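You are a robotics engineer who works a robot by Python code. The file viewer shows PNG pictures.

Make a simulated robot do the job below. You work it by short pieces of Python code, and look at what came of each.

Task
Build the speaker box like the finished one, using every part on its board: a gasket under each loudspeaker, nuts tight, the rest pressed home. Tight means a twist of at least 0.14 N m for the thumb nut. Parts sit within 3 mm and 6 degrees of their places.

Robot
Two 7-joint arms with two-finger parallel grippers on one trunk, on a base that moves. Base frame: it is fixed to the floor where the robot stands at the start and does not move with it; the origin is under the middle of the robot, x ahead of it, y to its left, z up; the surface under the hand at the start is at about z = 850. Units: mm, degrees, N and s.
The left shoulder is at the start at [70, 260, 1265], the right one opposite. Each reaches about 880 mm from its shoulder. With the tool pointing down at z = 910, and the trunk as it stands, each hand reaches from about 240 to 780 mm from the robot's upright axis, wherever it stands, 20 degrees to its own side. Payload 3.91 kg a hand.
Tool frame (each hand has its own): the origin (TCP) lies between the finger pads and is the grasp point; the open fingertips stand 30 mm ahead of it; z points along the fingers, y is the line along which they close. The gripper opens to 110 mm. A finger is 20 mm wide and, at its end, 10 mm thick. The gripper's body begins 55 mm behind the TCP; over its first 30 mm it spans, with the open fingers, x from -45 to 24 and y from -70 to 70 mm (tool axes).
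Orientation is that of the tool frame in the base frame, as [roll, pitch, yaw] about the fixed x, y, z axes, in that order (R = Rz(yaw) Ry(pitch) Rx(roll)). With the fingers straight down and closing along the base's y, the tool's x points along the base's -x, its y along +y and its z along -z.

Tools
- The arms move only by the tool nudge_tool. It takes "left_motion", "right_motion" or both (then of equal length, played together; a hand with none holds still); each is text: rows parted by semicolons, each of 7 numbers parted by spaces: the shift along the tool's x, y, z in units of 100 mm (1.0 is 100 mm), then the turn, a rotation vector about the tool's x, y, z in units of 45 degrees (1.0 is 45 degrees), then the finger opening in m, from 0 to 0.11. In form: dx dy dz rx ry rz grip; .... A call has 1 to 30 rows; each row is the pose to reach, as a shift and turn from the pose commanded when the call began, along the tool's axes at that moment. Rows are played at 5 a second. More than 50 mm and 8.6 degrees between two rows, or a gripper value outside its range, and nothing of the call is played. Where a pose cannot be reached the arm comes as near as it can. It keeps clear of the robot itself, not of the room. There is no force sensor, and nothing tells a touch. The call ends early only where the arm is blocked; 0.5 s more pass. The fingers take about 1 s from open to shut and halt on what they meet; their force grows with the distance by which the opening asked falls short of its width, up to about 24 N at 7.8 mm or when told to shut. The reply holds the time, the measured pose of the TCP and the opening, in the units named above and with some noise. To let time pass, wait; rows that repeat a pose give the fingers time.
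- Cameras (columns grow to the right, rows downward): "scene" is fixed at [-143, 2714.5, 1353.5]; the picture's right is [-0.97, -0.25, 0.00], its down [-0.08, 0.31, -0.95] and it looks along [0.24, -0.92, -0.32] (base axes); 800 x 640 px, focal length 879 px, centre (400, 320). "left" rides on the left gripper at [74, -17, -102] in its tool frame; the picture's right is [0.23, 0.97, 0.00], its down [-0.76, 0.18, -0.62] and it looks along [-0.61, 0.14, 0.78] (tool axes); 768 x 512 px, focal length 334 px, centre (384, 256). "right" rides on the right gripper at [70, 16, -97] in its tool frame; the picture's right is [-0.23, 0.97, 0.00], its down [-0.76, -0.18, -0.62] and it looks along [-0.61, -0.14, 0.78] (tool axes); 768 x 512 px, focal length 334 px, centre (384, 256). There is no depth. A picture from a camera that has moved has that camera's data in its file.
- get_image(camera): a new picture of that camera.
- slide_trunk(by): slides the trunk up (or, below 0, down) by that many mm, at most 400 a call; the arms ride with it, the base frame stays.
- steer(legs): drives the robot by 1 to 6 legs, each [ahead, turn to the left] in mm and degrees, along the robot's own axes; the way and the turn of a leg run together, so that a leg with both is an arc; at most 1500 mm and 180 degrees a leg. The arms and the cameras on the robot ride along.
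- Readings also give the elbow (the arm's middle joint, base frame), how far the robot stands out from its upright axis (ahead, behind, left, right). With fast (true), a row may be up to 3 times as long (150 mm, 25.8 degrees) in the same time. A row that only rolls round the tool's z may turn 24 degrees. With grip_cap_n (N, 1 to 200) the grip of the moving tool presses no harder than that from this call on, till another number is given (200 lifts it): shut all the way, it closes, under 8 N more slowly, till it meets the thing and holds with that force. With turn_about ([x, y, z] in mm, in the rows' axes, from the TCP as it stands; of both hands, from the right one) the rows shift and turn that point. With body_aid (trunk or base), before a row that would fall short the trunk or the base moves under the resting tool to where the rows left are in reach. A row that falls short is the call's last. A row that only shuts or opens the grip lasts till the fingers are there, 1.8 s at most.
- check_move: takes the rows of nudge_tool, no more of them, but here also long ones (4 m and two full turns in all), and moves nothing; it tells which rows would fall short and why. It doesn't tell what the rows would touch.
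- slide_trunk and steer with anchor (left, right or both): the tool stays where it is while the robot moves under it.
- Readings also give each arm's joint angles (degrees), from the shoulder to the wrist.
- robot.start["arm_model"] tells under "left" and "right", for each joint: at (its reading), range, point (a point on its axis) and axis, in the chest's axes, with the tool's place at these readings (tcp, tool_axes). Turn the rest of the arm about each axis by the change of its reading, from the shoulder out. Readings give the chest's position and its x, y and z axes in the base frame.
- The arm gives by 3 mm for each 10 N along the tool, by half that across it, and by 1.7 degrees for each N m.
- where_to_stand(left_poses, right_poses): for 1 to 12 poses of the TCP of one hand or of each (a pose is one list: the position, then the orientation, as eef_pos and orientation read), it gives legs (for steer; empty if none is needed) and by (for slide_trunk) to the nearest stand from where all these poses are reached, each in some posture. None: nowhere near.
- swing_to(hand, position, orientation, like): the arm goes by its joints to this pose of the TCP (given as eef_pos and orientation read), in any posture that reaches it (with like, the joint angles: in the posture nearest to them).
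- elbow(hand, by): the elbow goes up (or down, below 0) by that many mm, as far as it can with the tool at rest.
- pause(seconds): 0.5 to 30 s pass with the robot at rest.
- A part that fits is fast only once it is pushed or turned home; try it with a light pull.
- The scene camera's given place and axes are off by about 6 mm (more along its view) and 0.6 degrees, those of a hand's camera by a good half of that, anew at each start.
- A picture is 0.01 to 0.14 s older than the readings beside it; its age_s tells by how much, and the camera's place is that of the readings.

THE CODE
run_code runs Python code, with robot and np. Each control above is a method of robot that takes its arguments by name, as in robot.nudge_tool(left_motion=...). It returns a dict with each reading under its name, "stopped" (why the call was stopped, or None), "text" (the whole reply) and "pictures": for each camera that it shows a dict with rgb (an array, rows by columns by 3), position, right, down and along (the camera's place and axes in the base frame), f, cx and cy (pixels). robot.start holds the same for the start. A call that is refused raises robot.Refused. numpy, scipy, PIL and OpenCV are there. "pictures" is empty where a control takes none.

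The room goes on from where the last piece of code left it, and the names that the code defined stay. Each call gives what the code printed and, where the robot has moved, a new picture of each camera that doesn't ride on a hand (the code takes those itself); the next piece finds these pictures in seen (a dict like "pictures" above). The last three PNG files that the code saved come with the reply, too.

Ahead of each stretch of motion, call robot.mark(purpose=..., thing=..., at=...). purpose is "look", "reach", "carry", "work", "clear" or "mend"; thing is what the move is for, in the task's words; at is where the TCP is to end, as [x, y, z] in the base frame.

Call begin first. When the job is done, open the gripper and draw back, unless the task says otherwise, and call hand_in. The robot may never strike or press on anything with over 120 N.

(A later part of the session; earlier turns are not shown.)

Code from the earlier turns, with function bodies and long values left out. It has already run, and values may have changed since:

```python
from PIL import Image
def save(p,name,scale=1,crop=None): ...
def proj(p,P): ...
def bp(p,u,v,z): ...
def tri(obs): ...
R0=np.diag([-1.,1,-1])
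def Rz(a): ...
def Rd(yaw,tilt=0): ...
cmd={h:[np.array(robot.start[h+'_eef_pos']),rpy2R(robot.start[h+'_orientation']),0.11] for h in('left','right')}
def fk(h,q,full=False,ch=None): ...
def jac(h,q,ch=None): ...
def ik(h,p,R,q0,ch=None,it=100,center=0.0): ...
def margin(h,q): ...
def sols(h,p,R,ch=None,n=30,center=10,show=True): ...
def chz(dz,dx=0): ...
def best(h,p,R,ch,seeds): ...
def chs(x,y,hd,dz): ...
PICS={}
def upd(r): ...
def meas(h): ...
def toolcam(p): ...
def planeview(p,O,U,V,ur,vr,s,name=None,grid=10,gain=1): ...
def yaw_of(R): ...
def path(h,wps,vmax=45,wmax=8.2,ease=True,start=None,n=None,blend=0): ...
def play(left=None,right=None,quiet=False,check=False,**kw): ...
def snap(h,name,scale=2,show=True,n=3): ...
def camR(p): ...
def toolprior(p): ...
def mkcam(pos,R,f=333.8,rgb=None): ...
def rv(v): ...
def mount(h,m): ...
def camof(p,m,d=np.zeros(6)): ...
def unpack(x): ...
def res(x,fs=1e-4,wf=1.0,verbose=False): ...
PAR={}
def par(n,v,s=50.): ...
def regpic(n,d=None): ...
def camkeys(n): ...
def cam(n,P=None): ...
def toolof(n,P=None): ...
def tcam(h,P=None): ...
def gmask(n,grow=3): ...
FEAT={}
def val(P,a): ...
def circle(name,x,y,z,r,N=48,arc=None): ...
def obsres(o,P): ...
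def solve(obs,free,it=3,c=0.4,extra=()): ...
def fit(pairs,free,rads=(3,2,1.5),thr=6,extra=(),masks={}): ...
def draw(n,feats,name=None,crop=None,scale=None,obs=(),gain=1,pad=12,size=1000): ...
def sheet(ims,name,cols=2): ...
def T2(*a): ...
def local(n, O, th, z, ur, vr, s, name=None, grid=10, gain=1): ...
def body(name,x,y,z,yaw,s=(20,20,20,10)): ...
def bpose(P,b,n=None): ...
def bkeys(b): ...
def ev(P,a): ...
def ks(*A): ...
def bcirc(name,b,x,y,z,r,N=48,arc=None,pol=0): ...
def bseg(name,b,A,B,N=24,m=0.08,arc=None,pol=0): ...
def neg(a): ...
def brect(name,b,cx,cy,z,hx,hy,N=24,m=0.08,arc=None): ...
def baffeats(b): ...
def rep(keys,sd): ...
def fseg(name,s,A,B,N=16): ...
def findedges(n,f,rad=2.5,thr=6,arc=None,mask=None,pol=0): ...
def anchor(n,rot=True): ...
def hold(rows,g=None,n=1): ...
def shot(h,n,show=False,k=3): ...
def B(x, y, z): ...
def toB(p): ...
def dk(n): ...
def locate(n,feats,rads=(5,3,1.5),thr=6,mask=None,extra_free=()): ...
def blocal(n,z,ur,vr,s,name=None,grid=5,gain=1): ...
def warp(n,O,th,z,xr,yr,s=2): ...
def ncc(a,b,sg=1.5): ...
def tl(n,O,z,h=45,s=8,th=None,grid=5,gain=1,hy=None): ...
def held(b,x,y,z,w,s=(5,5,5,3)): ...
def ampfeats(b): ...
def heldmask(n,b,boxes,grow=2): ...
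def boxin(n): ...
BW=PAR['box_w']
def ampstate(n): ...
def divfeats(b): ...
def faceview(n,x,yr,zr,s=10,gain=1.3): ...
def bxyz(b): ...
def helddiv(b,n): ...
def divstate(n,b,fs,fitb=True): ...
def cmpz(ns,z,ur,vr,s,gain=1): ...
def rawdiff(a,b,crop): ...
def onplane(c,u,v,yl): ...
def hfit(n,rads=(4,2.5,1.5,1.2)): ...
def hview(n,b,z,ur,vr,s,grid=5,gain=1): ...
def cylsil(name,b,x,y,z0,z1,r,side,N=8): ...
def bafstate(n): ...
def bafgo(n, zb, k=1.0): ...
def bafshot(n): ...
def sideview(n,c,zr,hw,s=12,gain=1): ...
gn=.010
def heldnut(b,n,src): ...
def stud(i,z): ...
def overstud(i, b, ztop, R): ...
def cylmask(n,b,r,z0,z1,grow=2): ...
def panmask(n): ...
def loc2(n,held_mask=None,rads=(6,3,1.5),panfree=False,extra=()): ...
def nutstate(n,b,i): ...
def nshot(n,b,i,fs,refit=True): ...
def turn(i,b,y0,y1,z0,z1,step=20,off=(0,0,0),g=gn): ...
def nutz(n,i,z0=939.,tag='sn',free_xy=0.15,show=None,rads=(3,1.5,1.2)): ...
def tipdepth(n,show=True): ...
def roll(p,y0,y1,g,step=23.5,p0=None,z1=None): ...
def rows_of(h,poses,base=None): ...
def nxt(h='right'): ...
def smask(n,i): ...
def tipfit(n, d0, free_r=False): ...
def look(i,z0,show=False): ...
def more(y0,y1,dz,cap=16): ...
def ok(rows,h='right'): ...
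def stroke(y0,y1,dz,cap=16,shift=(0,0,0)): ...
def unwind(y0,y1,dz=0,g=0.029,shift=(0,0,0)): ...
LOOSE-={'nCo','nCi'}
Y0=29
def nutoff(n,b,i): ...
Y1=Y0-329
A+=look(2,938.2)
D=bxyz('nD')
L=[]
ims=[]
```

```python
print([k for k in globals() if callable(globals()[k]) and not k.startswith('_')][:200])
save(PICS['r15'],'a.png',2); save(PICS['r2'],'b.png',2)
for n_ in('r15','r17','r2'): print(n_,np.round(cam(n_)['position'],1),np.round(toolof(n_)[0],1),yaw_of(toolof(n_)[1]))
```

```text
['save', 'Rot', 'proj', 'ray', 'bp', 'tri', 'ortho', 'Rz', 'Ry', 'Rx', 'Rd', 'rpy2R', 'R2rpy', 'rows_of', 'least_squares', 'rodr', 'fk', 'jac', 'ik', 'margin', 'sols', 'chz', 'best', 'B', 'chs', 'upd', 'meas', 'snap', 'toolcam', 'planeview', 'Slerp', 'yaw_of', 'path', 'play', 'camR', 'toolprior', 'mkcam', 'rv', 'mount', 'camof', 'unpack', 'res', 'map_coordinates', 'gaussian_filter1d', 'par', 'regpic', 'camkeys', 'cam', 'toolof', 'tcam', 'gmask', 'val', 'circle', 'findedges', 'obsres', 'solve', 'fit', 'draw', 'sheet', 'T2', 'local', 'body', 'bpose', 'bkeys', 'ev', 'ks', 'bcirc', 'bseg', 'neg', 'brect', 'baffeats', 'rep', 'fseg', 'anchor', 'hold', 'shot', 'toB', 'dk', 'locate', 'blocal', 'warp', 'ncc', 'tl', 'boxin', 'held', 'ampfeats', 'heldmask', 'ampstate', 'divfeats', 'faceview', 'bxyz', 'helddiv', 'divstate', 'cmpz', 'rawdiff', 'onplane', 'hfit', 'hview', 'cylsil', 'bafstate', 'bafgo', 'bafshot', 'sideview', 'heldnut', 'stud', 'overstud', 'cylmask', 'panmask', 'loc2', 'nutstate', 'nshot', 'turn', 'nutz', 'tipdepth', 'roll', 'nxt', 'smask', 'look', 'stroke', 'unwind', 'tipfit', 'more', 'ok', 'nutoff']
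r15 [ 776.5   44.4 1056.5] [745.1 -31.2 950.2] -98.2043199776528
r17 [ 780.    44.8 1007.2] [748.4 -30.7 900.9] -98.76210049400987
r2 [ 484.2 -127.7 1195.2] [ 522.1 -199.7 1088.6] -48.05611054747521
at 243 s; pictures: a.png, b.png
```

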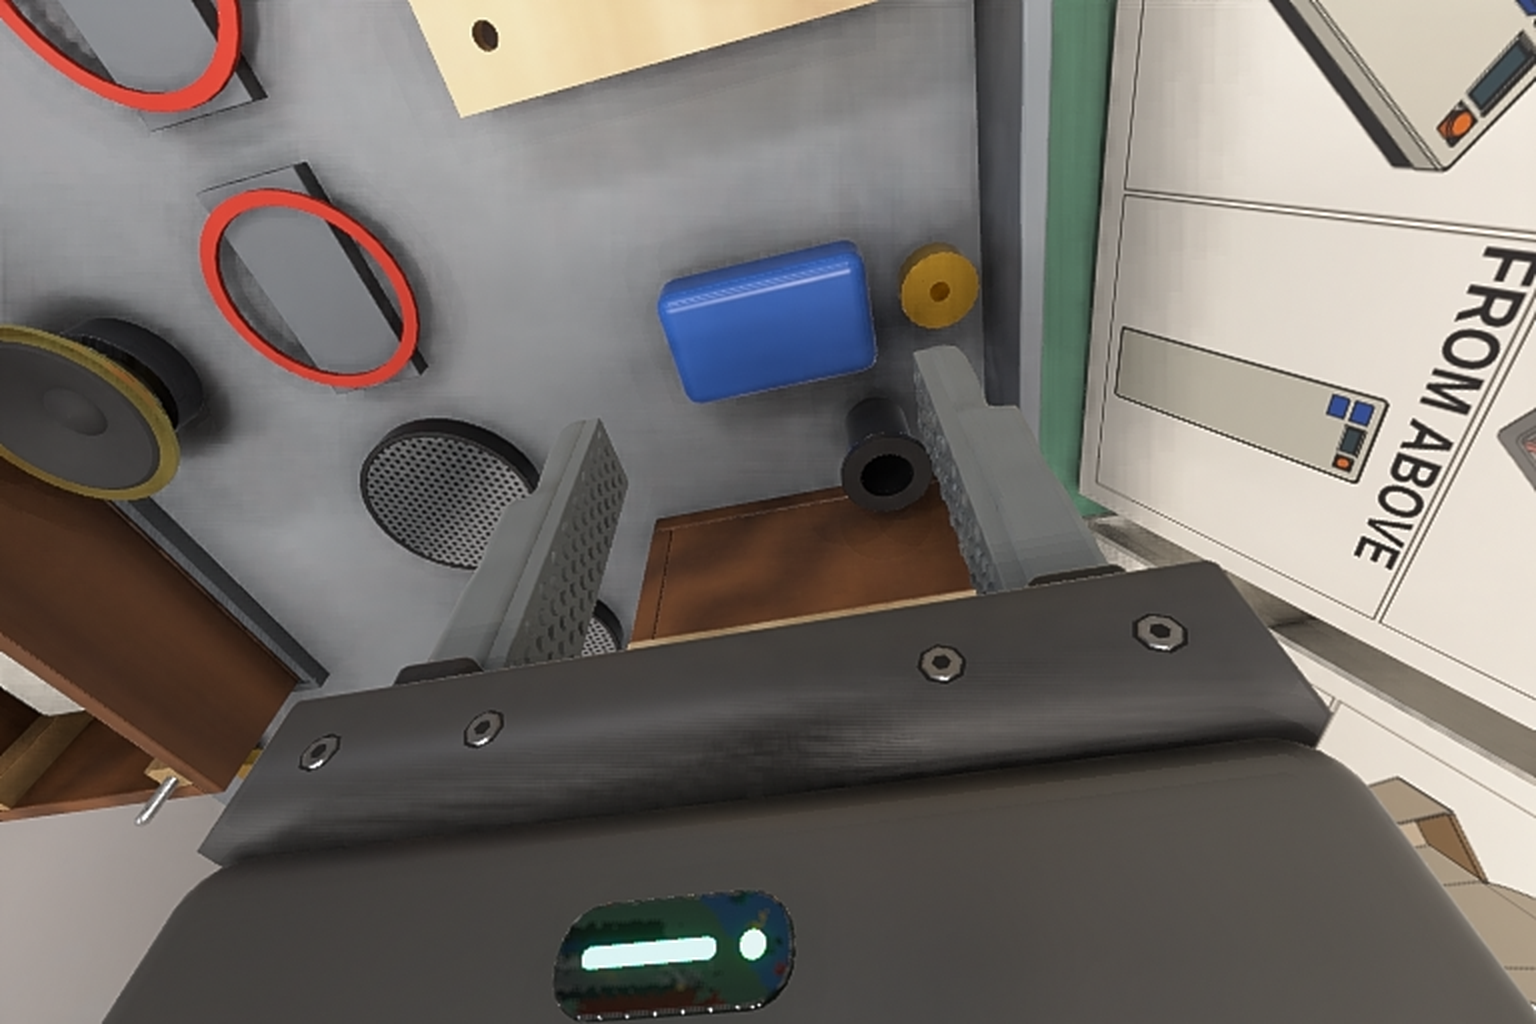

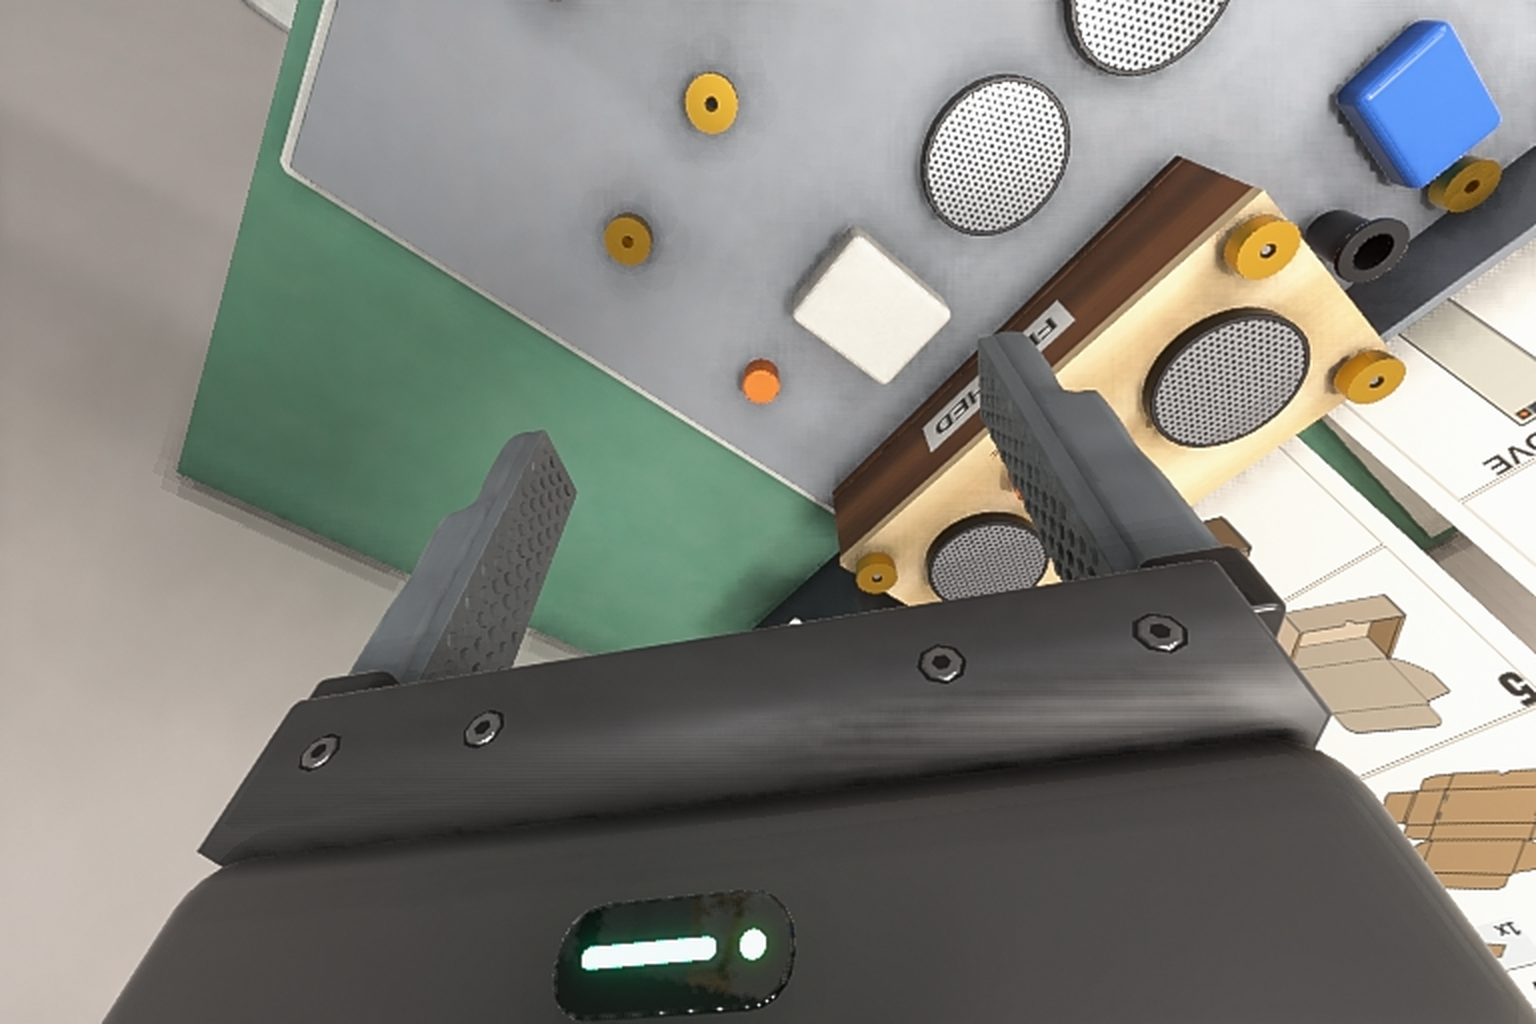

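```python
c=cam('r15')
print('nD',toB(bxyz('nD')),'port',toB(bxyz('port')),'fin',toB(bxyz('fin')))
for uv in[(974/2,5/2),(986/2,380/2)]: print('rail foot',toB(bp(c,*uv,857.3)))
for z in(890,900,905,910):
    print(z,'top front',[np.round(toB(bp(c,*uv,z)),1) for uv in[(1023/2,5/2),(1020/2,380/2)]],'back',np.round(toB(bp(c,1052/2,5/2,z)),1))
for uv in[(1114/2,5/2),(1080/2,495/2)]: print('sheet foot',toB(bp(c,*uv,851)))
# sheet point: corner of the drawing, seen in r15 and r17
save(PICS['r17'],'a.png',2)
```

```text
nD [356.82004154   0.12968298 870.13864557] port [333.90962276 -45.54296841 890.00189469] fin [ 303.71757178 -190.3817008   925.35408671]
rail foot [371.51825901  62.8214531  857.3       ]
rail foot [371.89184893 -38.31659344 857.3       ]
890 top front [array([373.4,  63.2, 890. ]), array([373.3, -21.2, 890. ])] back [379.   61.9 890. ]
900 top front [array([370.5,  64.1, 900. ]), array([370.4, -15.2, 900. ])] back [375.7  62.9 900. ]
905 top front [array([369. ,  64.6, 905. ]), array([369. , -12.2, 905. ])] back [374.1  63.4 905. ]
910 top front [array([367.6,  65.1, 910. ]), array([367.5,  -9.2, 910. ])] back [372.5  63.9 910. ]
sheet foot [406.43952305  54.66895555 851.        ]
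sheet foot [ 407.54392267 -100.16275625  851.        ]
at 243 s; pictures: a.png
```

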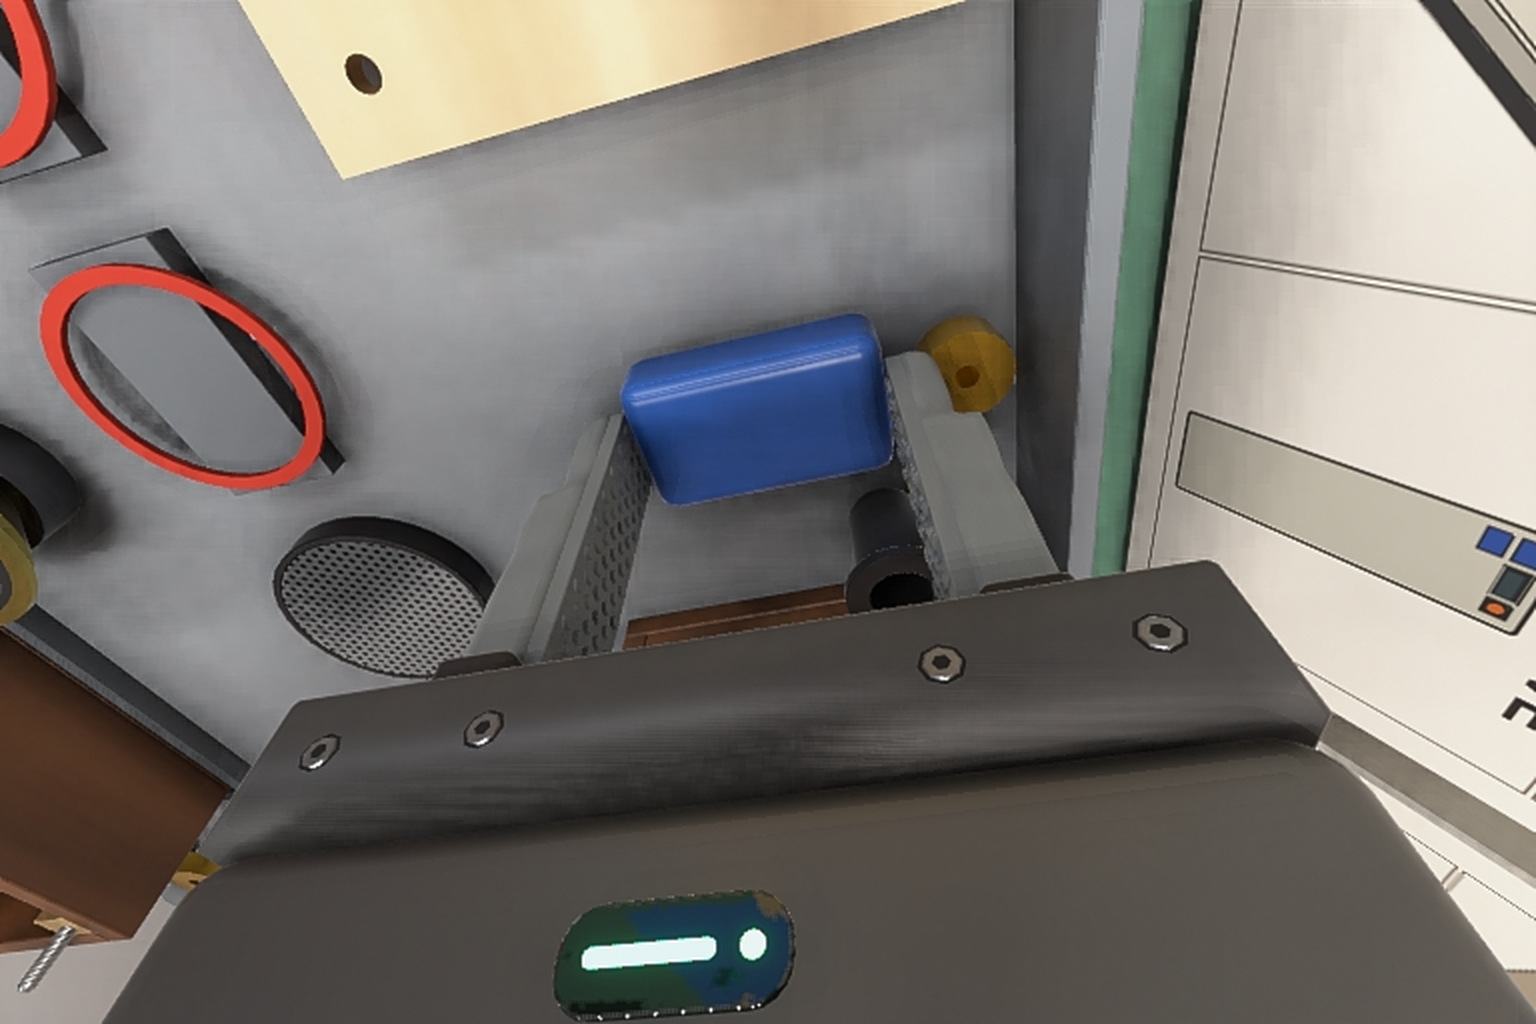

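```python
X1,_=tri([(cam('r15'),1124/2,327/2),(cam('r17'),1190/2,412/2)]); X2,_=tri([(cam('r15'),1357/2,482/2),(cam('r17'),1515/2,633/2)]); print(toB(X1),toB(X2))
anchor('r68')
p0=cmd['right'][0].copy(); YD=BW; ex=Rz(BW)[:,0]; ey=Rz(BW)[:,1]
gD=bxyz('nD')+[0,0,23.2]-ex*1.0; gD[2]=893.3
hv=gD+[0,0,42]-ex*2
rows=[(p0,Rd(Y1),0.030)]
rows+=path('right',[(p0+[0,0,24],Rd(Y1+10),0.030),(p0+(hv-p0)*[0.3,0.3,0]+[0,0,36],Rd(-205),0.030),(p0+(hv-p0)*[0.62,0.62,0]+[0,0,32],Rd(-120),0.030),(hv+[-14,6,32],Rd(-35),0.030),(hv,Rd(YD),0.030)],vmax=30,wmax=14,blend=0.9,start=rows[0])
print(len(rows)); 
for p,R,g in rows: print(np.round(toB(p),0),round(yaw_of(R)),end='; ')
ok(rows+path('right',[(gD,Rd(YD),0.03)],start=rows[-1],n=2))
```

```text
[410.79853794 -25.47254279 864.59663499] [445.16106599 -48.93726806 922.72687091]
anchor right [-0.02 -1.39  1.06] [ 0.12 -0.15  0.24]
24
[-45. 106. 961.] 60; [-45. 106. 974.] 66; [-32. 102. 985.] 79; [-13.  97. 988.] 93; [  6.  92. 990.] 106; [ 25.  87. 992.] 120; [ 44.  82. 994.] 134; [ 63.  77. 995.] 147; [ 83.  72. 996.] 161; [103.  67. 996.] 174; [124.  61. 995.] -172; [144.  56. 994.] -159; [165.  50. 994.] -145; [185.  45. 993.] -131; [206.  39. 991.] -118; [228.  34. 988.] -104; [249.  28. 984.] -91; [271.  22. 980.] -77; [293.  16. 976.] -63; [315.  10. 972.] -50; [334.   5. 965.] -36; [346.   2. 952.] -23; [351.   1. 941.] -13; [354.   0. 935.] -8; CHECK right hand would fall short: row 23, 24, 25, 26 (row 23: joint 3, 7 at its end (1 is at the shoulder); short by 10.0 mm and 7.0 degrees; another posture of the arm reaches the last pose; with body_aid the robot looks for a place from which the rows are in reach)
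Traceback (most recent call last):
  File "code121", line 10, in <module>
    ok(rows+path('right',[(gD,Rd(YD),0.03)],start=rows[-1],n=2))
    ~~^^^^^^^^^^^^^^^^^^^^^^^^^^^^^^^^^^^^^^^^^^^^^^^^^^^^^^^^^^
  File "code105", line 3, in ok
    if 'every row' not in t: print('CHECK',t); raise RuntimeError('reach')
                                               ^^^^^^^^^^^^^^^^^^^^^^^^^^^
RuntimeError: reach
at 243 s; pictures: scene
```

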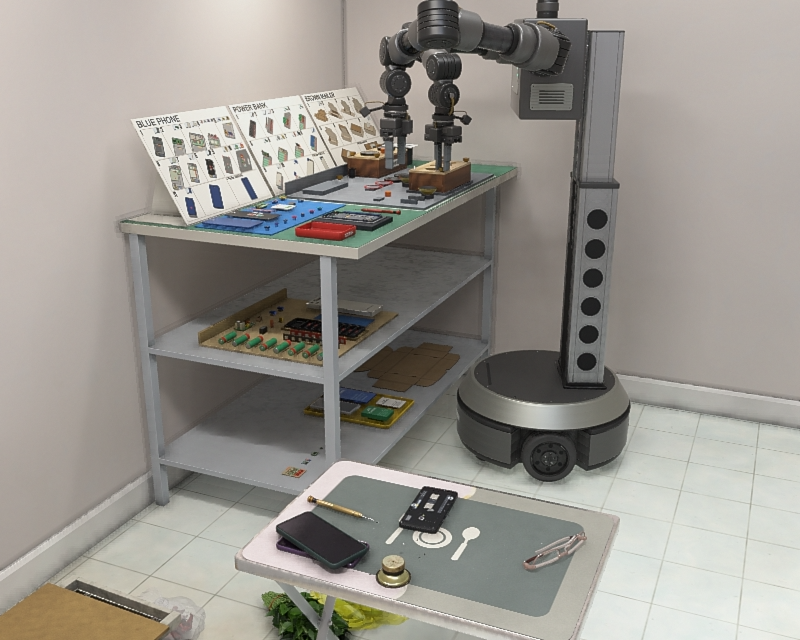

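```python
YD=BW-180
rows=[(p0,Rd(Y1),0.030)]
rows+=path('right',[(p0+[0,0,24],Rd(Y1+8),0.030),(p0+(hv-p0)*[0.3,0.3,0]+[0,0,32],Rd(-260),0.030),(p0+(hv-p0)*[0.62,0.62,0]+[0,0,28],Rd(-228),0.030),(hv+[-14,6,26],Rd(-196),0.030),(hv,Rd(YD),0.030)],vmax=32,wmax=8.2,blend=0.9,start=rows[0])
print(len(rows)); 
ok(rows+path('right',[(gD,Rd(YD),0.03)],start=rows[-1],n=2))
robot.mark(purpose='reach',thing='thumb nut (fourth)',at=gD.tolist())
r=play(right=rows)
n=nxt(); shot('right',n,show=True); loc2(n)
```

```text
17
right t 246.8 pos [794.5 -35.9 935.2] err [ 1.   1.5 -0.1] rot err [ 0.33  0.15 -0.15] yaw 171.4 grip 30.3 q [91.9, 1.3, -131.2, 40.1, -61.9, 31.9, -23.1]
r69 d [-1.26 -1.02 -0.48 -0.03 -0.   -0.03] res 0.17 | box-local [354.22   0.39 934.25] yaw 171.38 tilt [-0.13  0.3 ] | vs cmd [ 0.43  0.2  -1.05]
at 247 s; pictures: scene, r69.png
```

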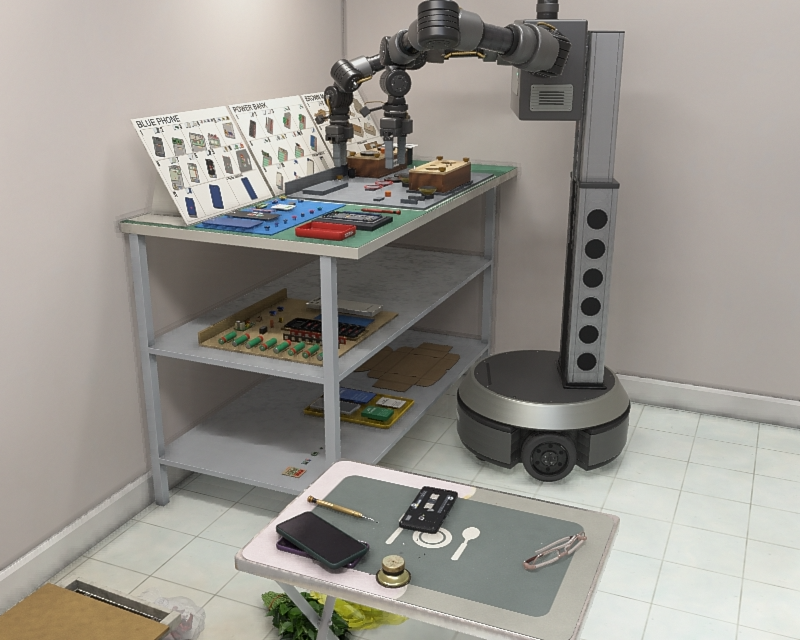

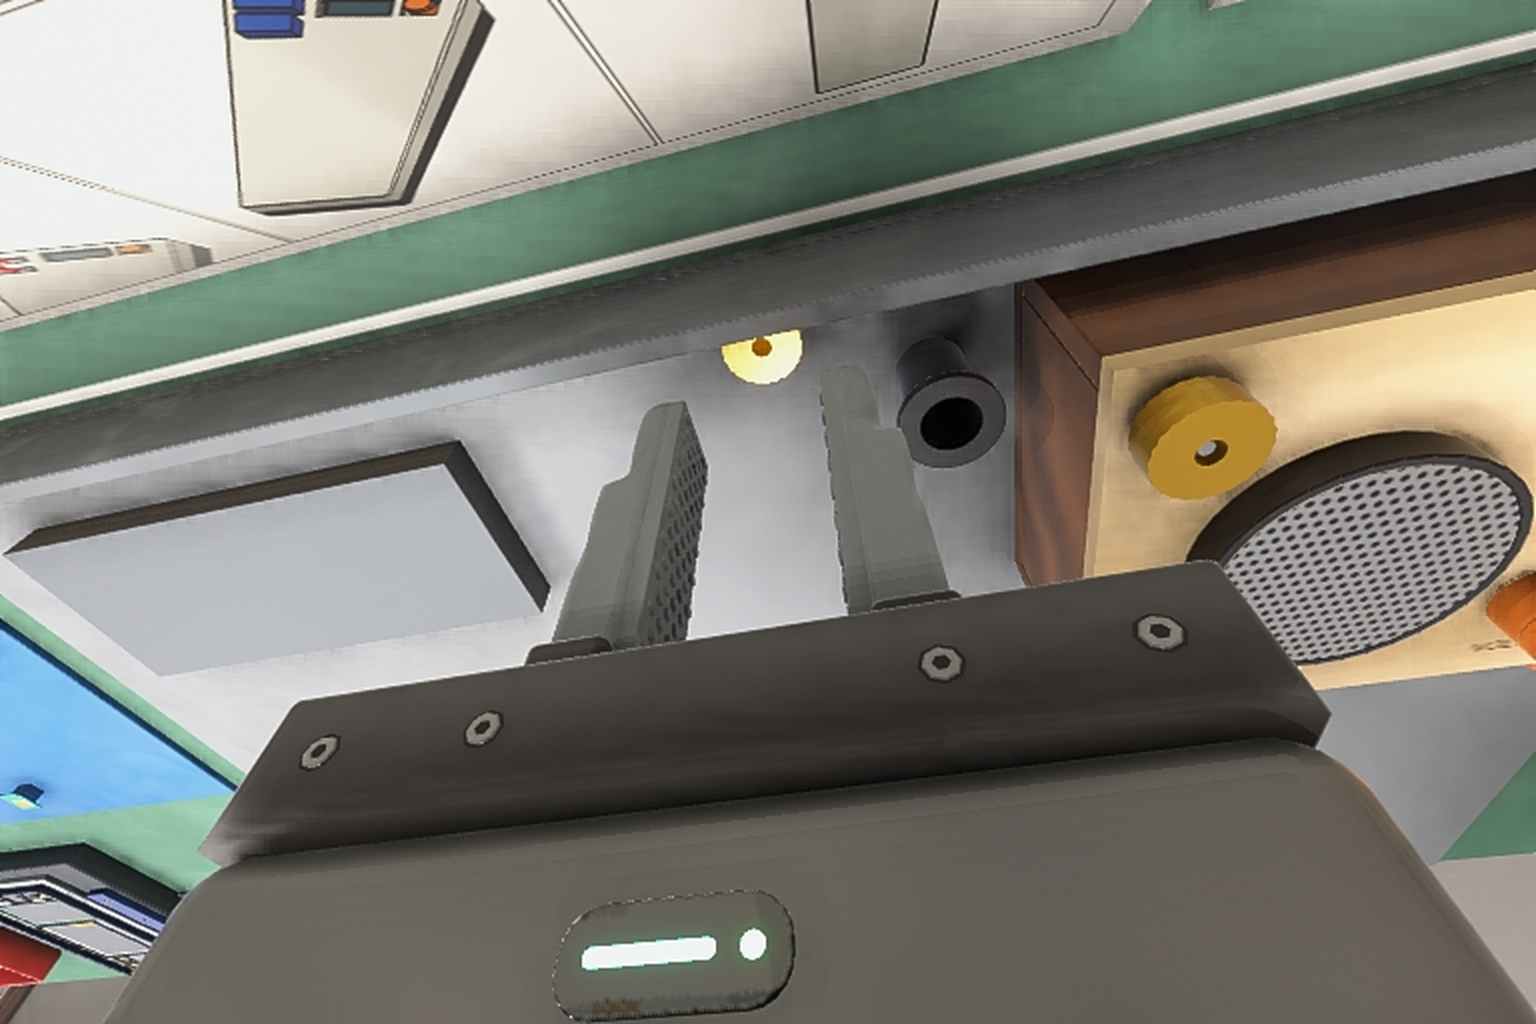

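```python
X1,e=tri([(cam('r15'),1124/2,327/2),(cam(n),817/2,93/2)]); print(toB(X1),e)
print('rail top front',toB(bp(cam(n),760/2,336/2,896)))
anchor(n)
rows=path('right',[(gD,Rd(YD),0.030)],vmax=16); ok(rows)
r=play(right=rows)
n=nxt(); shot('right',n,show=True); loc2(n); p,R=toolof(n); print('nD in hand',(R@R0).T@(bxyz('nD')-p))
```

```text
[411.28022887 -25.6742505  864.06226479] [array([-0.1,  0.2]), array([-0.2, -0.1])]
rail top front [371.61708101  -3.37676246 896.        ]
anchor right [ 0.43  0.2  -1.05] [ 0.3   0.13 -0.17]
right t 248.3 pos [795.8 -36.9 892. ] err [ 0.3  0.8 -1.3] rot err [-0.3   0.04  0.25] yaw 171.8 grip 30.3 q [86.6, -1.7, -135.7, 32.5, -58.4, 34.6, -24.0]
r70 d [-0.57 -0.19  0.19 -0.01  0.01 -0.01] res 0.16 | box-local [355.77   0.5  892.44] yaw 171.78 tilt [-0.08 -0.29] | vs cmd [ 0.    0.38 -0.86]
nD in hand [ -1.06230983   0.26191273 -22.30387677]
at 248 s; pictures: scene, r70.png
```

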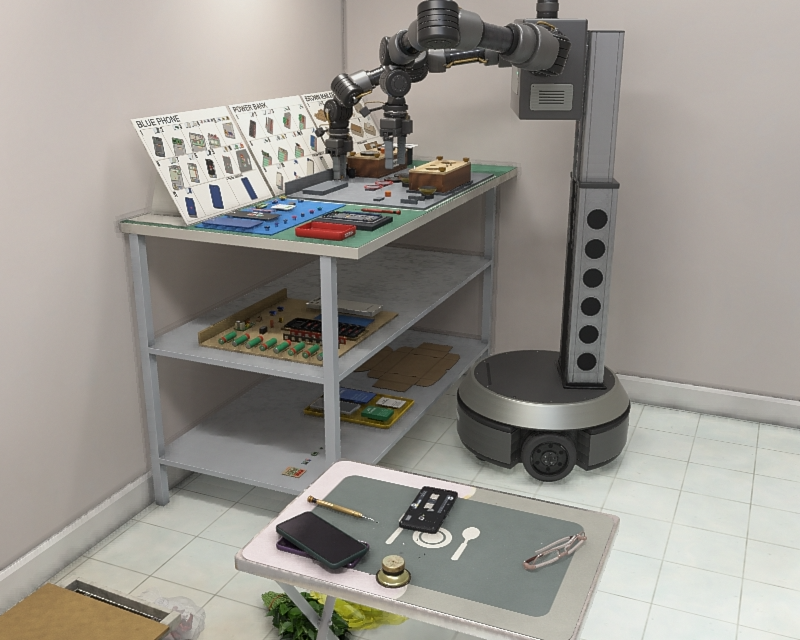

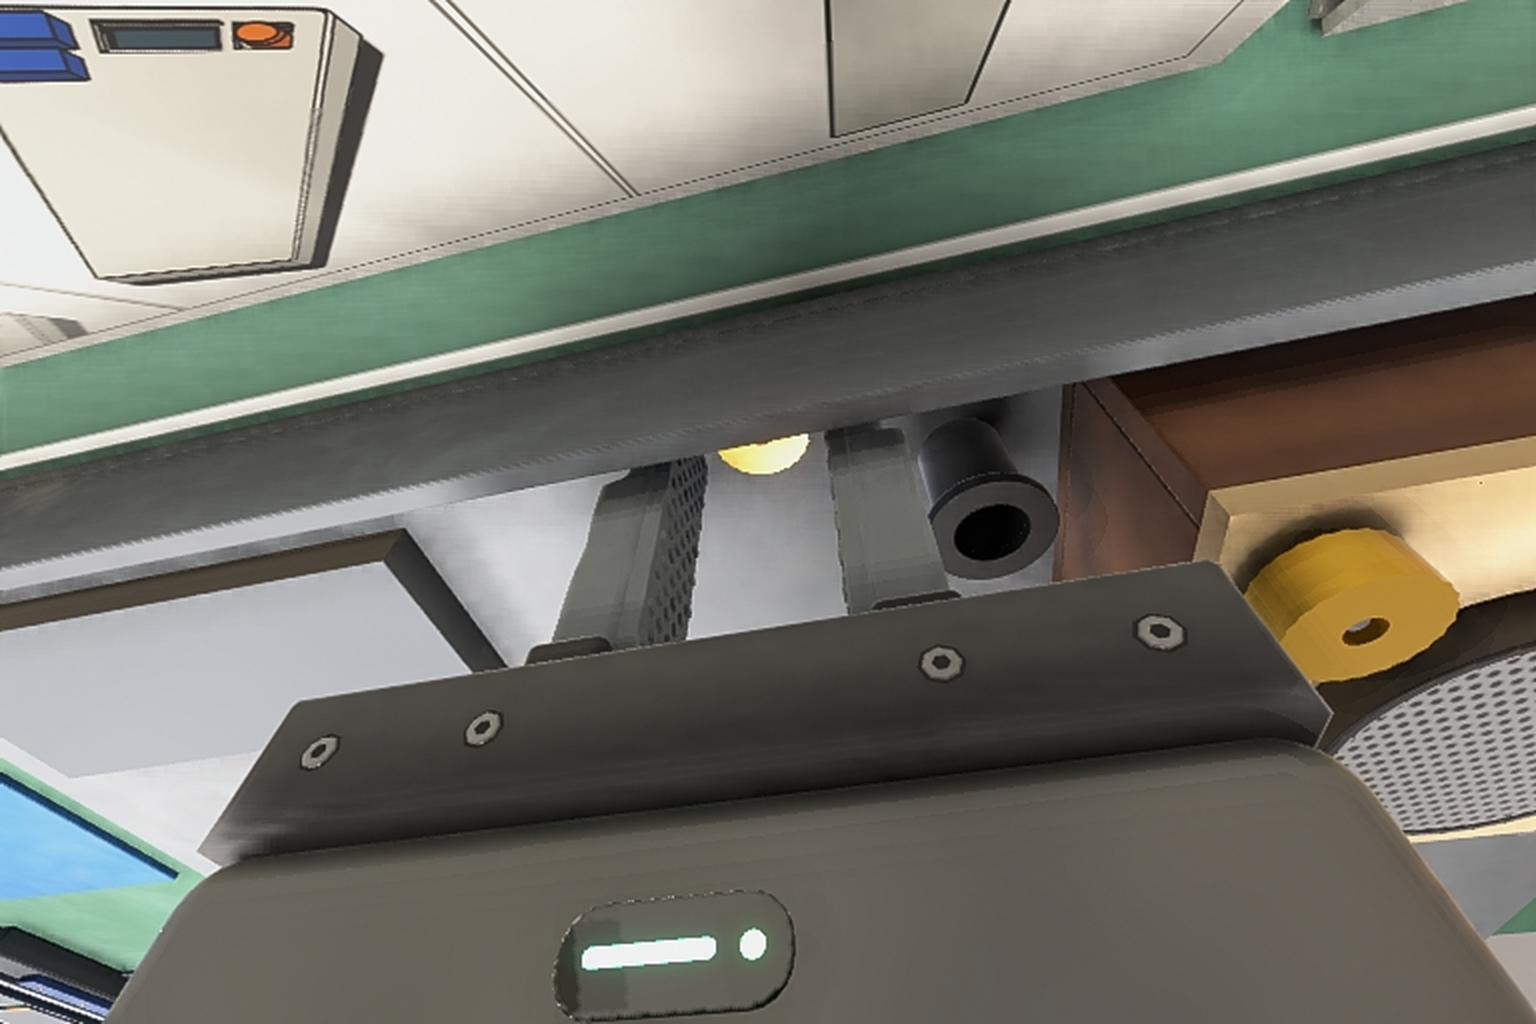

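```python
pg=cmd['right'][0].copy()
r=play(right=[(pg,Rd(YD),gn)],grip_cap_n=16)
LOOSE-={'nDo','nDi'}
held('hnD',-1.0,0,-22.6,0,s=(2,0.5,0.25,1)); Y0=8
tgD=overstud(0,'hnD',951,Rd(Y0))
rows=path('right',[(pg+[0,0,42]-ex*1.5,Rd(YD),gn),(pg+[-25,10,80],Rd(YD+22),gn),((pg+tgD)/2*[1,1,0]+[0,0,990],Rd(-95),gn),(tgD+[20,-10,14],Rd(Y0-25),gn),(tgD,Rd(Y0),gn)],vmax=24,wmax=8.5,blend=0.7); print(len(rows)); ok(rows)
robot.mark(purpose='carry',thing='thumb nut (rear left)',at=tgD.tolist())
r=play(right=rows)
fsD=[bcirc('hnDo','hnD',0,0,0,'nut_r',32,'far'),bcirc('hnDi','hnD',0,0,0,'nut_ri',16)]
for f in fsD: FEAT[f]['nomask']=True
n=nxt(); nshot(n,'hnD',0,fsD); save(PICS[n],n+'.png',2); draw(n,fsD,'a.png',gain=1.4,size=500)
```

```text
right t 249.3 pos [795.5 -36.6 891.9] err [ 0.   1.1 -1.4] rot err [-0.28  0.14  0.25] yaw 171.8 grip 19.6 q [86.5, -1.8, -135.8, 32.5, -58.4, 34.7, -24.1]
27
right t 255.1 pos [504.9 114.7 972.5] err [-0.   1.  -1.1] rot err [-0.44  0.24  0.3 ] yaw 8.3 grip 19.5 q [112.3, -12.3, -128.1, 102.6, -44.2, 13.3, -153.6]
r71 d [-1.16  0.25  0.04  0.18 -0.2  -0.14] res 0.20 | box-local [ 45.36 107.52 972.45] yaw 8.19 tilt [-0.03 -0.23] | vs cmd [-0.78  0.49 -1.15]
   hnD_x -1.04(0.17), hnD_y -0.01(0.07), hnD_z -22.59(0.24)
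   nut bottom off stud [-0.87  0.2 ] top z 949.86 (above panel 24.72)
at 255 s; pictures: scene, r71.png, a.png
```

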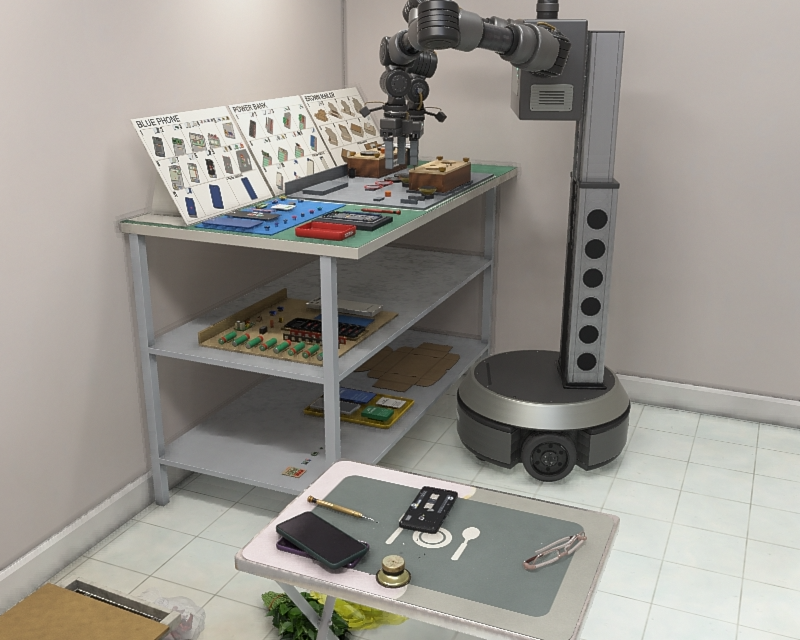

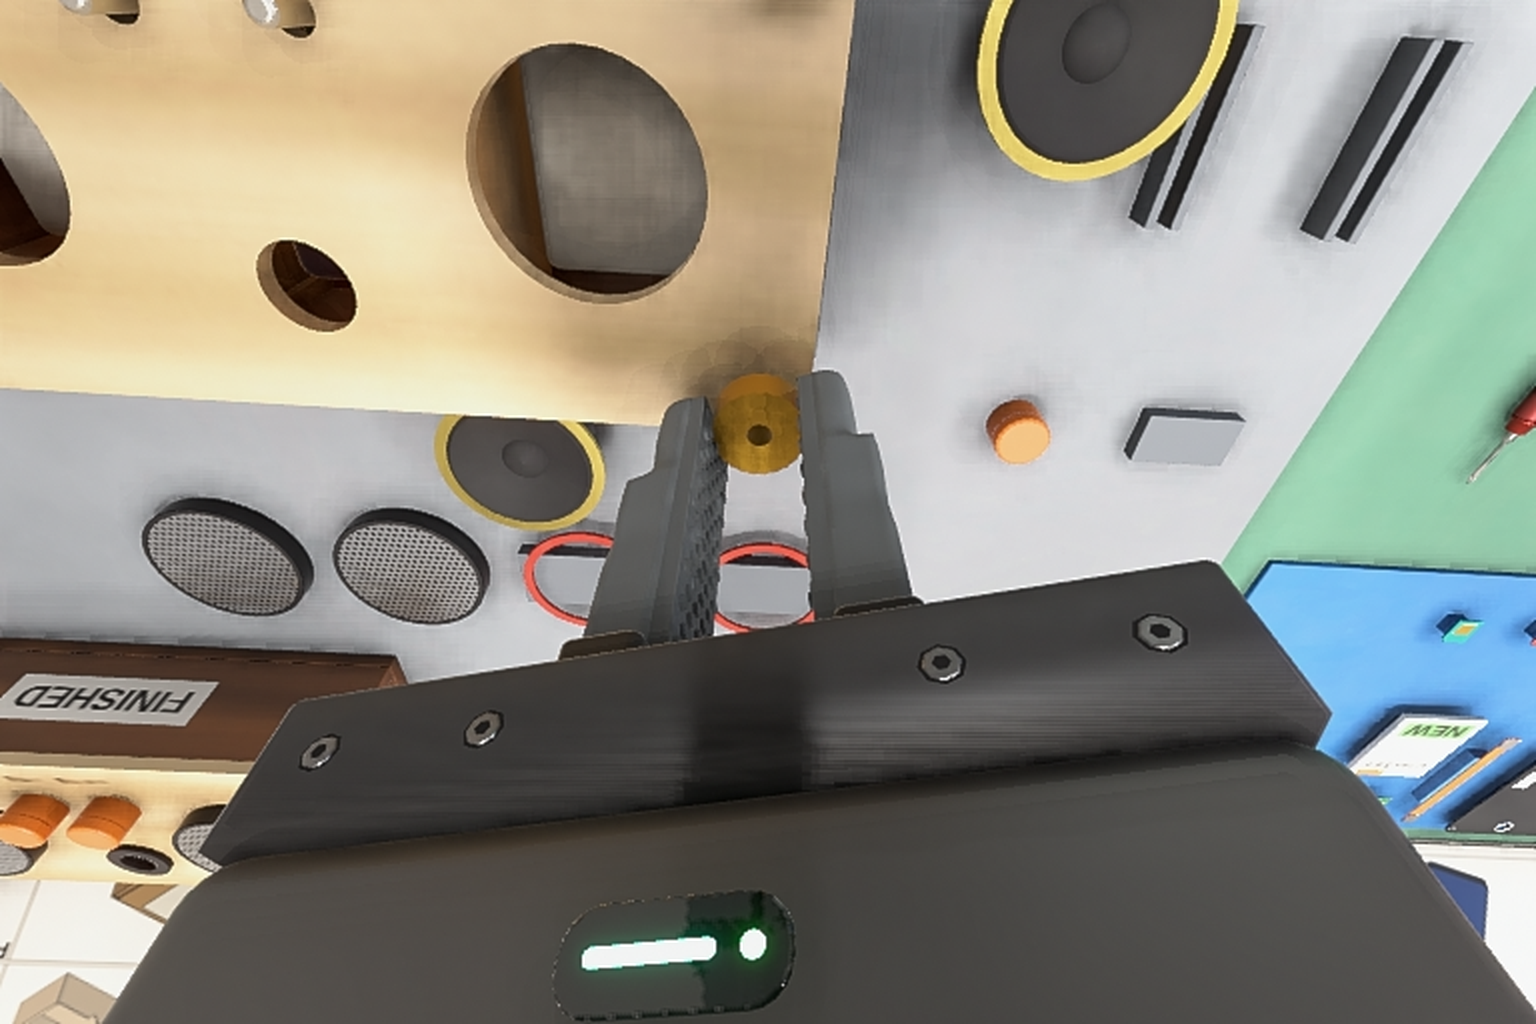

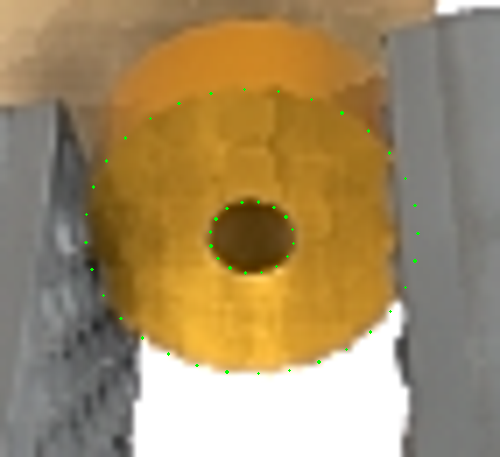

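```python
anchor(n); Y0=16
tg=overstud(0,'hnD',947.6,Rd(Y0))+[0,0.2,0]
rows=path('right',[(tg,Rd(Y0),gn)],vmax=10,n=2); ok(rows); r=play(right=rows)
n=nxt(); nshot(n,'hnD',0,fsD); e=nutoff(n,'hnD',0)-[0.0,0.2]; print(e)
if np.linalg.norm(e)<0.8:
    p=cmd['right'][0]+np.r_[-0.7*e,0]; dz=bpose(PAR,'hnD',n)[0][2]-939.7
    r=play(right=[(p+[0,0,-dz*f],Rd(Y0),gn) for f in(0.16,0.52,0.83,1)])
    n=nxt(); nshot(n,'hnD',0,fsD); sheet([nutz(n,0,941),tipdepth(n)],'a.png'); print(tipfit(n,5))
```

```text
anchor right [-0.78  0.49 -1.15] [-0.23  0.03  0.19]
right t 255.9 pos [506.5 113.  969.8] err [ 1.6 -1.1 -0.4] rot err [-0.05  0.19 -0.1 ] yaw 15.9 grip 19.5 q [112.5, -12.5, -129.1, 102.7, -42.7, 13.0, -161.0]
r72 d [-1.37  0.94  0.46  0.12 -0.12 -0.14] res 0.17 | box-local [ 46.02 107.26 970.18] yaw 15.77 tilt [-0.14  0.12] | vs cmd [-0.17 -0.22 -0.01]
   hnD_x -1.06(0.17), hnD_y -0.01(0.08), hnD_z -22.59(0.24)
   nut bottom off stud [-0.27  0.01] top z 947.59 (above panel 22.45)
[-0.26872356 -0.15302811]
right t 257.1 pos [506.9 114.5 963.9] err [1.8 0.3 1.6] rot err [-0.05  0.19 -0.2 ] yaw 15.8 grip 19.5 q [110.7, -12.1, -128.1, 102.0, -44.7, 12.1, -161.9]
r73 d [-1.98  0.36  0.13  0.17 -0.22  0.08] res 0.21 | box-local [ 46.09 107.49 963.95] yaw 15.80 tilt [-0.03  0.13] | vs cmd [-0.26 -0.11  1.64]
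   hnD_x -1.10(0.17), hnD_y -0.04(0.08), hnD_z -22.57(0.24)
   nut bottom off stud [-0.17  0.22] top z 941.38 (above panel 16.24)
r73 nut above panel 16.11 off [-0.02  0.17] in hand [ -1.01  -0.11 -22.7 ] hand z 963.95 res 0.13
4.966498030382001
at 257 s; pictures: scene, a.png
```

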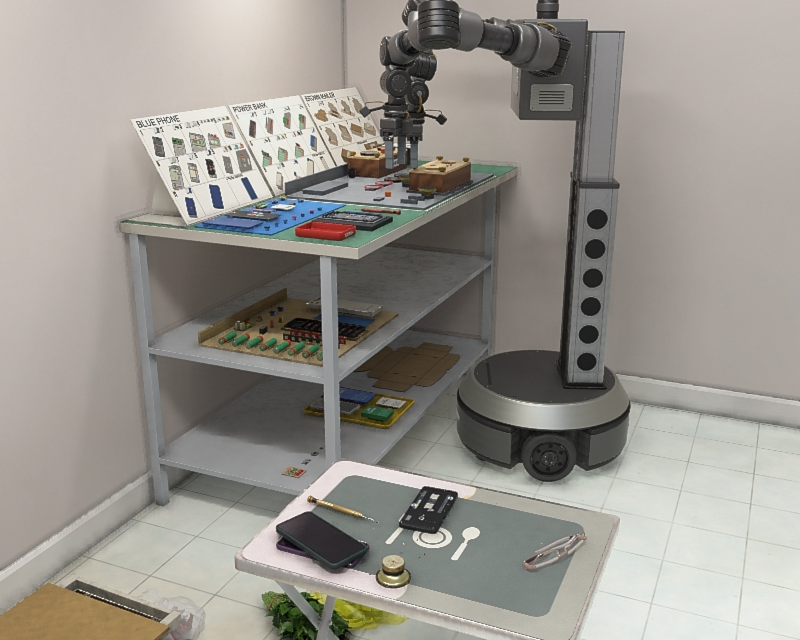

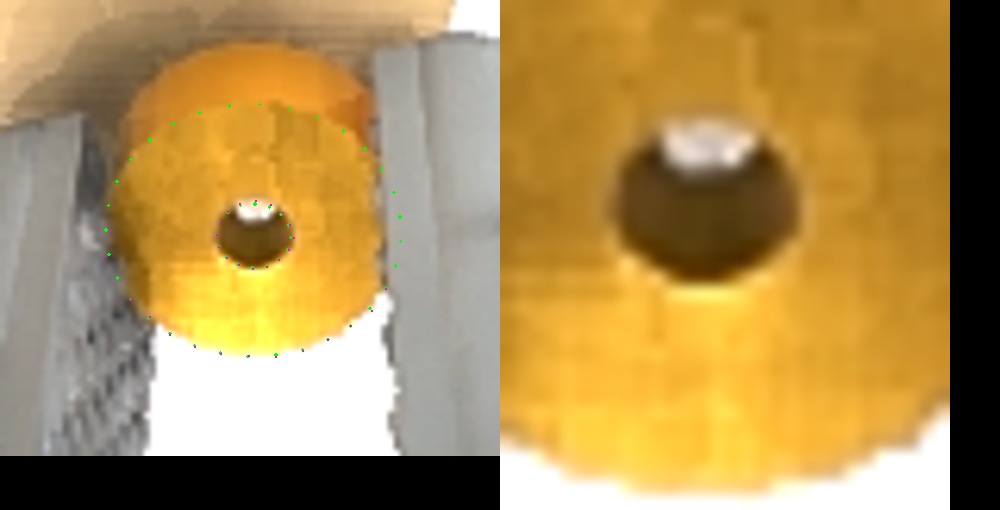

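```python
Y1=Y0-329
p=cmd['right'][0].copy(); zt=p[2]+PAR['hnD_z']; off=p-overstud(0,'hnD',zt,Rd(Y0)); print(off,zt)
rows=turn(0,'hnD',Y0,Y1,zt,zt-0.4,step=22,off=off); ok(rows)
robot.mark(purpose='work',thing='thumb nut (rear left)',at=stud(0,960).tolist())
r=play(right=rows,grip_cap_n=16)
A=look(0,940.5); sheet(A,'a.png')
```

```text
[0.14088027 0.26731777 0.        ] 939.7344696417024
right t 260.6 pos [505.8 115.7 962.2] err [1.  1.  0.3] rot err [ 0.   -0.14 -0.4 ] yaw 46.6 grip 19.6 q [96.0, -5.1, -107.6, 99.0, -71.2, 3.0, 159.0]
r74 d [-1.23 -0.11  0.67  0.1  -0.1   0.09] res 0.16 | box-local [ 45.71 107.95 962.92] yaw 46.73 tilt [0.21 0.14] | vs cmd [-0.24 -0.09  1.02]
r74 nut above panel 15.55 off [-0.1   0.18] in hand [ -1.2   -0.02 -22.23] hand z 962.92 res 0.15
   twist lag -0.27 tip depth 4.08
at 261 s; pictures: scene, a.png
```

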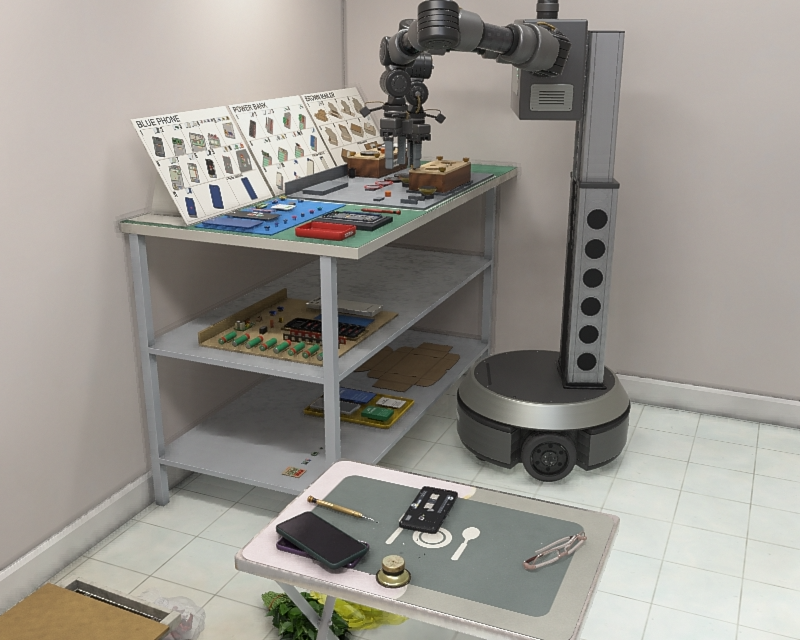

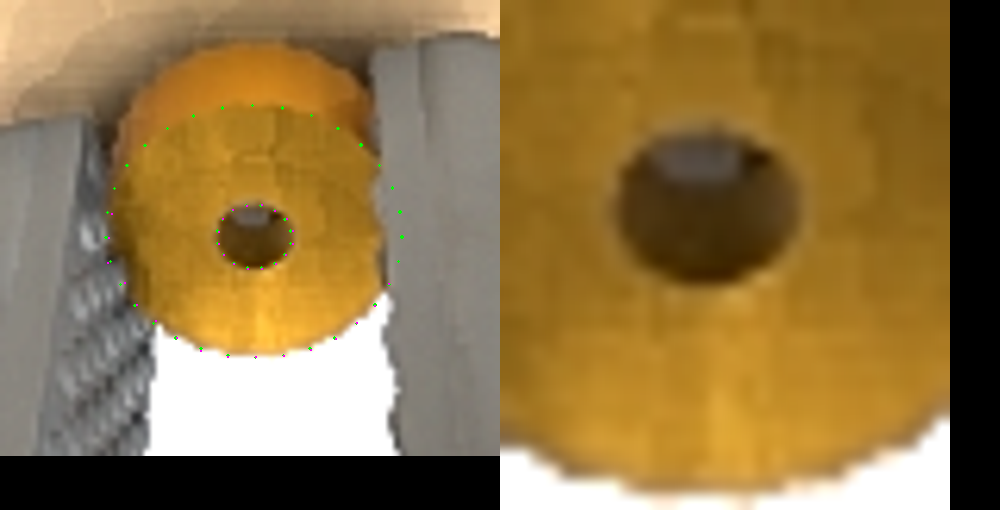

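```python
A=[]; sh=stud(0,0)+off*[1,1,0]-cmd['right'][0]*[1,1,0]; sh[2]=0; print(sh)
y=Y1; Y1=Y0-335
for k in range(3):
    p=cmd['right'][0].copy(); rows=[(p,Rd(y),0.029)]+roll(p+(sh+[0,0,0.3] if k==0 else 0),y,Y0,0.029,step=22.5,p0=p); ok(rows); play(right=rows)
    rows=[(cmd['right'][0].copy(),Rd(Y0),gn)]+roll(cmd['right'][0]+[0,0,-0.7],Y0,Y1,gn,step=22.5,p0=cmd['right'][0]); ok(rows); play(right=rows,grip_cap_n=16); y=Y1
    A+=look(0,940.0-0.7*k)
sheet(A,'a.png',4)
```

```text
[-0.7212726  -0.82913148  0.        ]
right t 264.7 pos [504.3 114.2 962. ] err [ 0.2  0.4 -0.2] rot err [0.1  0.03 0.3 ] yaw 16.3 grip 29.2 q [111.1, -12.2, -128.3, 102.7, -44.3, 11.7, -161.8]
right t 268.9 pos [504.5 114.5 962.1] err [0.4 0.7 0.6] rot err [-0.14  0.01 -0.2 ] yaw 40.8 grip 20.0 q [95.8, -4.9, -107.2, 99.2, -71.7, 3.0, 164.9]
r75 d [-1.08  0.31  0.13  0.09 -0.21 -0.02] res 0.19 | box-local [ 45.24 107.15 961.94] yaw 40.78 tilt [ 0.15 -0.02] | vs cmd [-0.1   0.02  0.44]
r75 nut above panel 14.73 off [-0.03  0.05] in hand [ -0.24  -0.09 -22.07] hand z 961.94 res 0.12
   twist lag -0.22 tip depth 3.48
right t 273.0 pos [504.4 114.  962.3] err [0.3 0.2 0.8] rot err [-0.22  0.04  0.1 ] yaw 16.1 grip 28.7 q [110.6, -12.3, -128.2, 102.3, -44.8, 11.7, -161.9]
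right t 277.7 pos [503.2 112.8 959.9] err [-0.9 -1.  -0.9] rot err [-0.15 -0.13 -0.2 ] yaw 40.8 grip 19.9 q [95.5, -4.9, -106.8, 99.2, -72.2, 2.7, 164.9]
r76 d [-0.25  0.8   1.2   0.05 -0.22 -0.04] res 0.20 | box-local [ 44.65 106.55 960.99] yaw 40.79 tilt [ 0.3  -0.08] | vs cmd [-0.78 -0.49  0.18]
r76 nut above panel 14.04 off [-0.05  0.06] in hand [  0.56  -0.08 -21.81] hand z 960.99 res 0.17
   twist lag -0.21 tip depth 2.50
right t 281.6 pos [505.1 115.1 960.2] err [ 1.   1.3 -0.6] rot err [-0.1  -0.03  0.3 ] yaw 16.3 grip 29.0 q [110.0, -12.2, -127.7, 102.1, -45.6, 11.2, -162.2]
right t 285.9 pos [503.7 112.6 961. ] err [-0.4 -1.2  0.9] rot err [ 0.  0. -0.] yaw 41.0 grip 19.8 q [94.2, -4.7, -106.2, 98.7, -73.0, 1.8, 164.0]
r77 d [-0.61  0.51 -0.58  0.08 -0.18  0.06] res 0.20 | box-local [ 44.74 106.51 960.05] yaw 41.02 tilt [0.18 0.1 ] | vs cmd [-0.69 -0.54 -0.06]
r77 nut above panel 13.36 off [-0.02  0.03] in hand [  0.52  -0.1  -21.55] hand z 960.05 res 0.18
   twist lag 0.02 tip depth 1.77
at 286 s; pictures: scene, a.png
```

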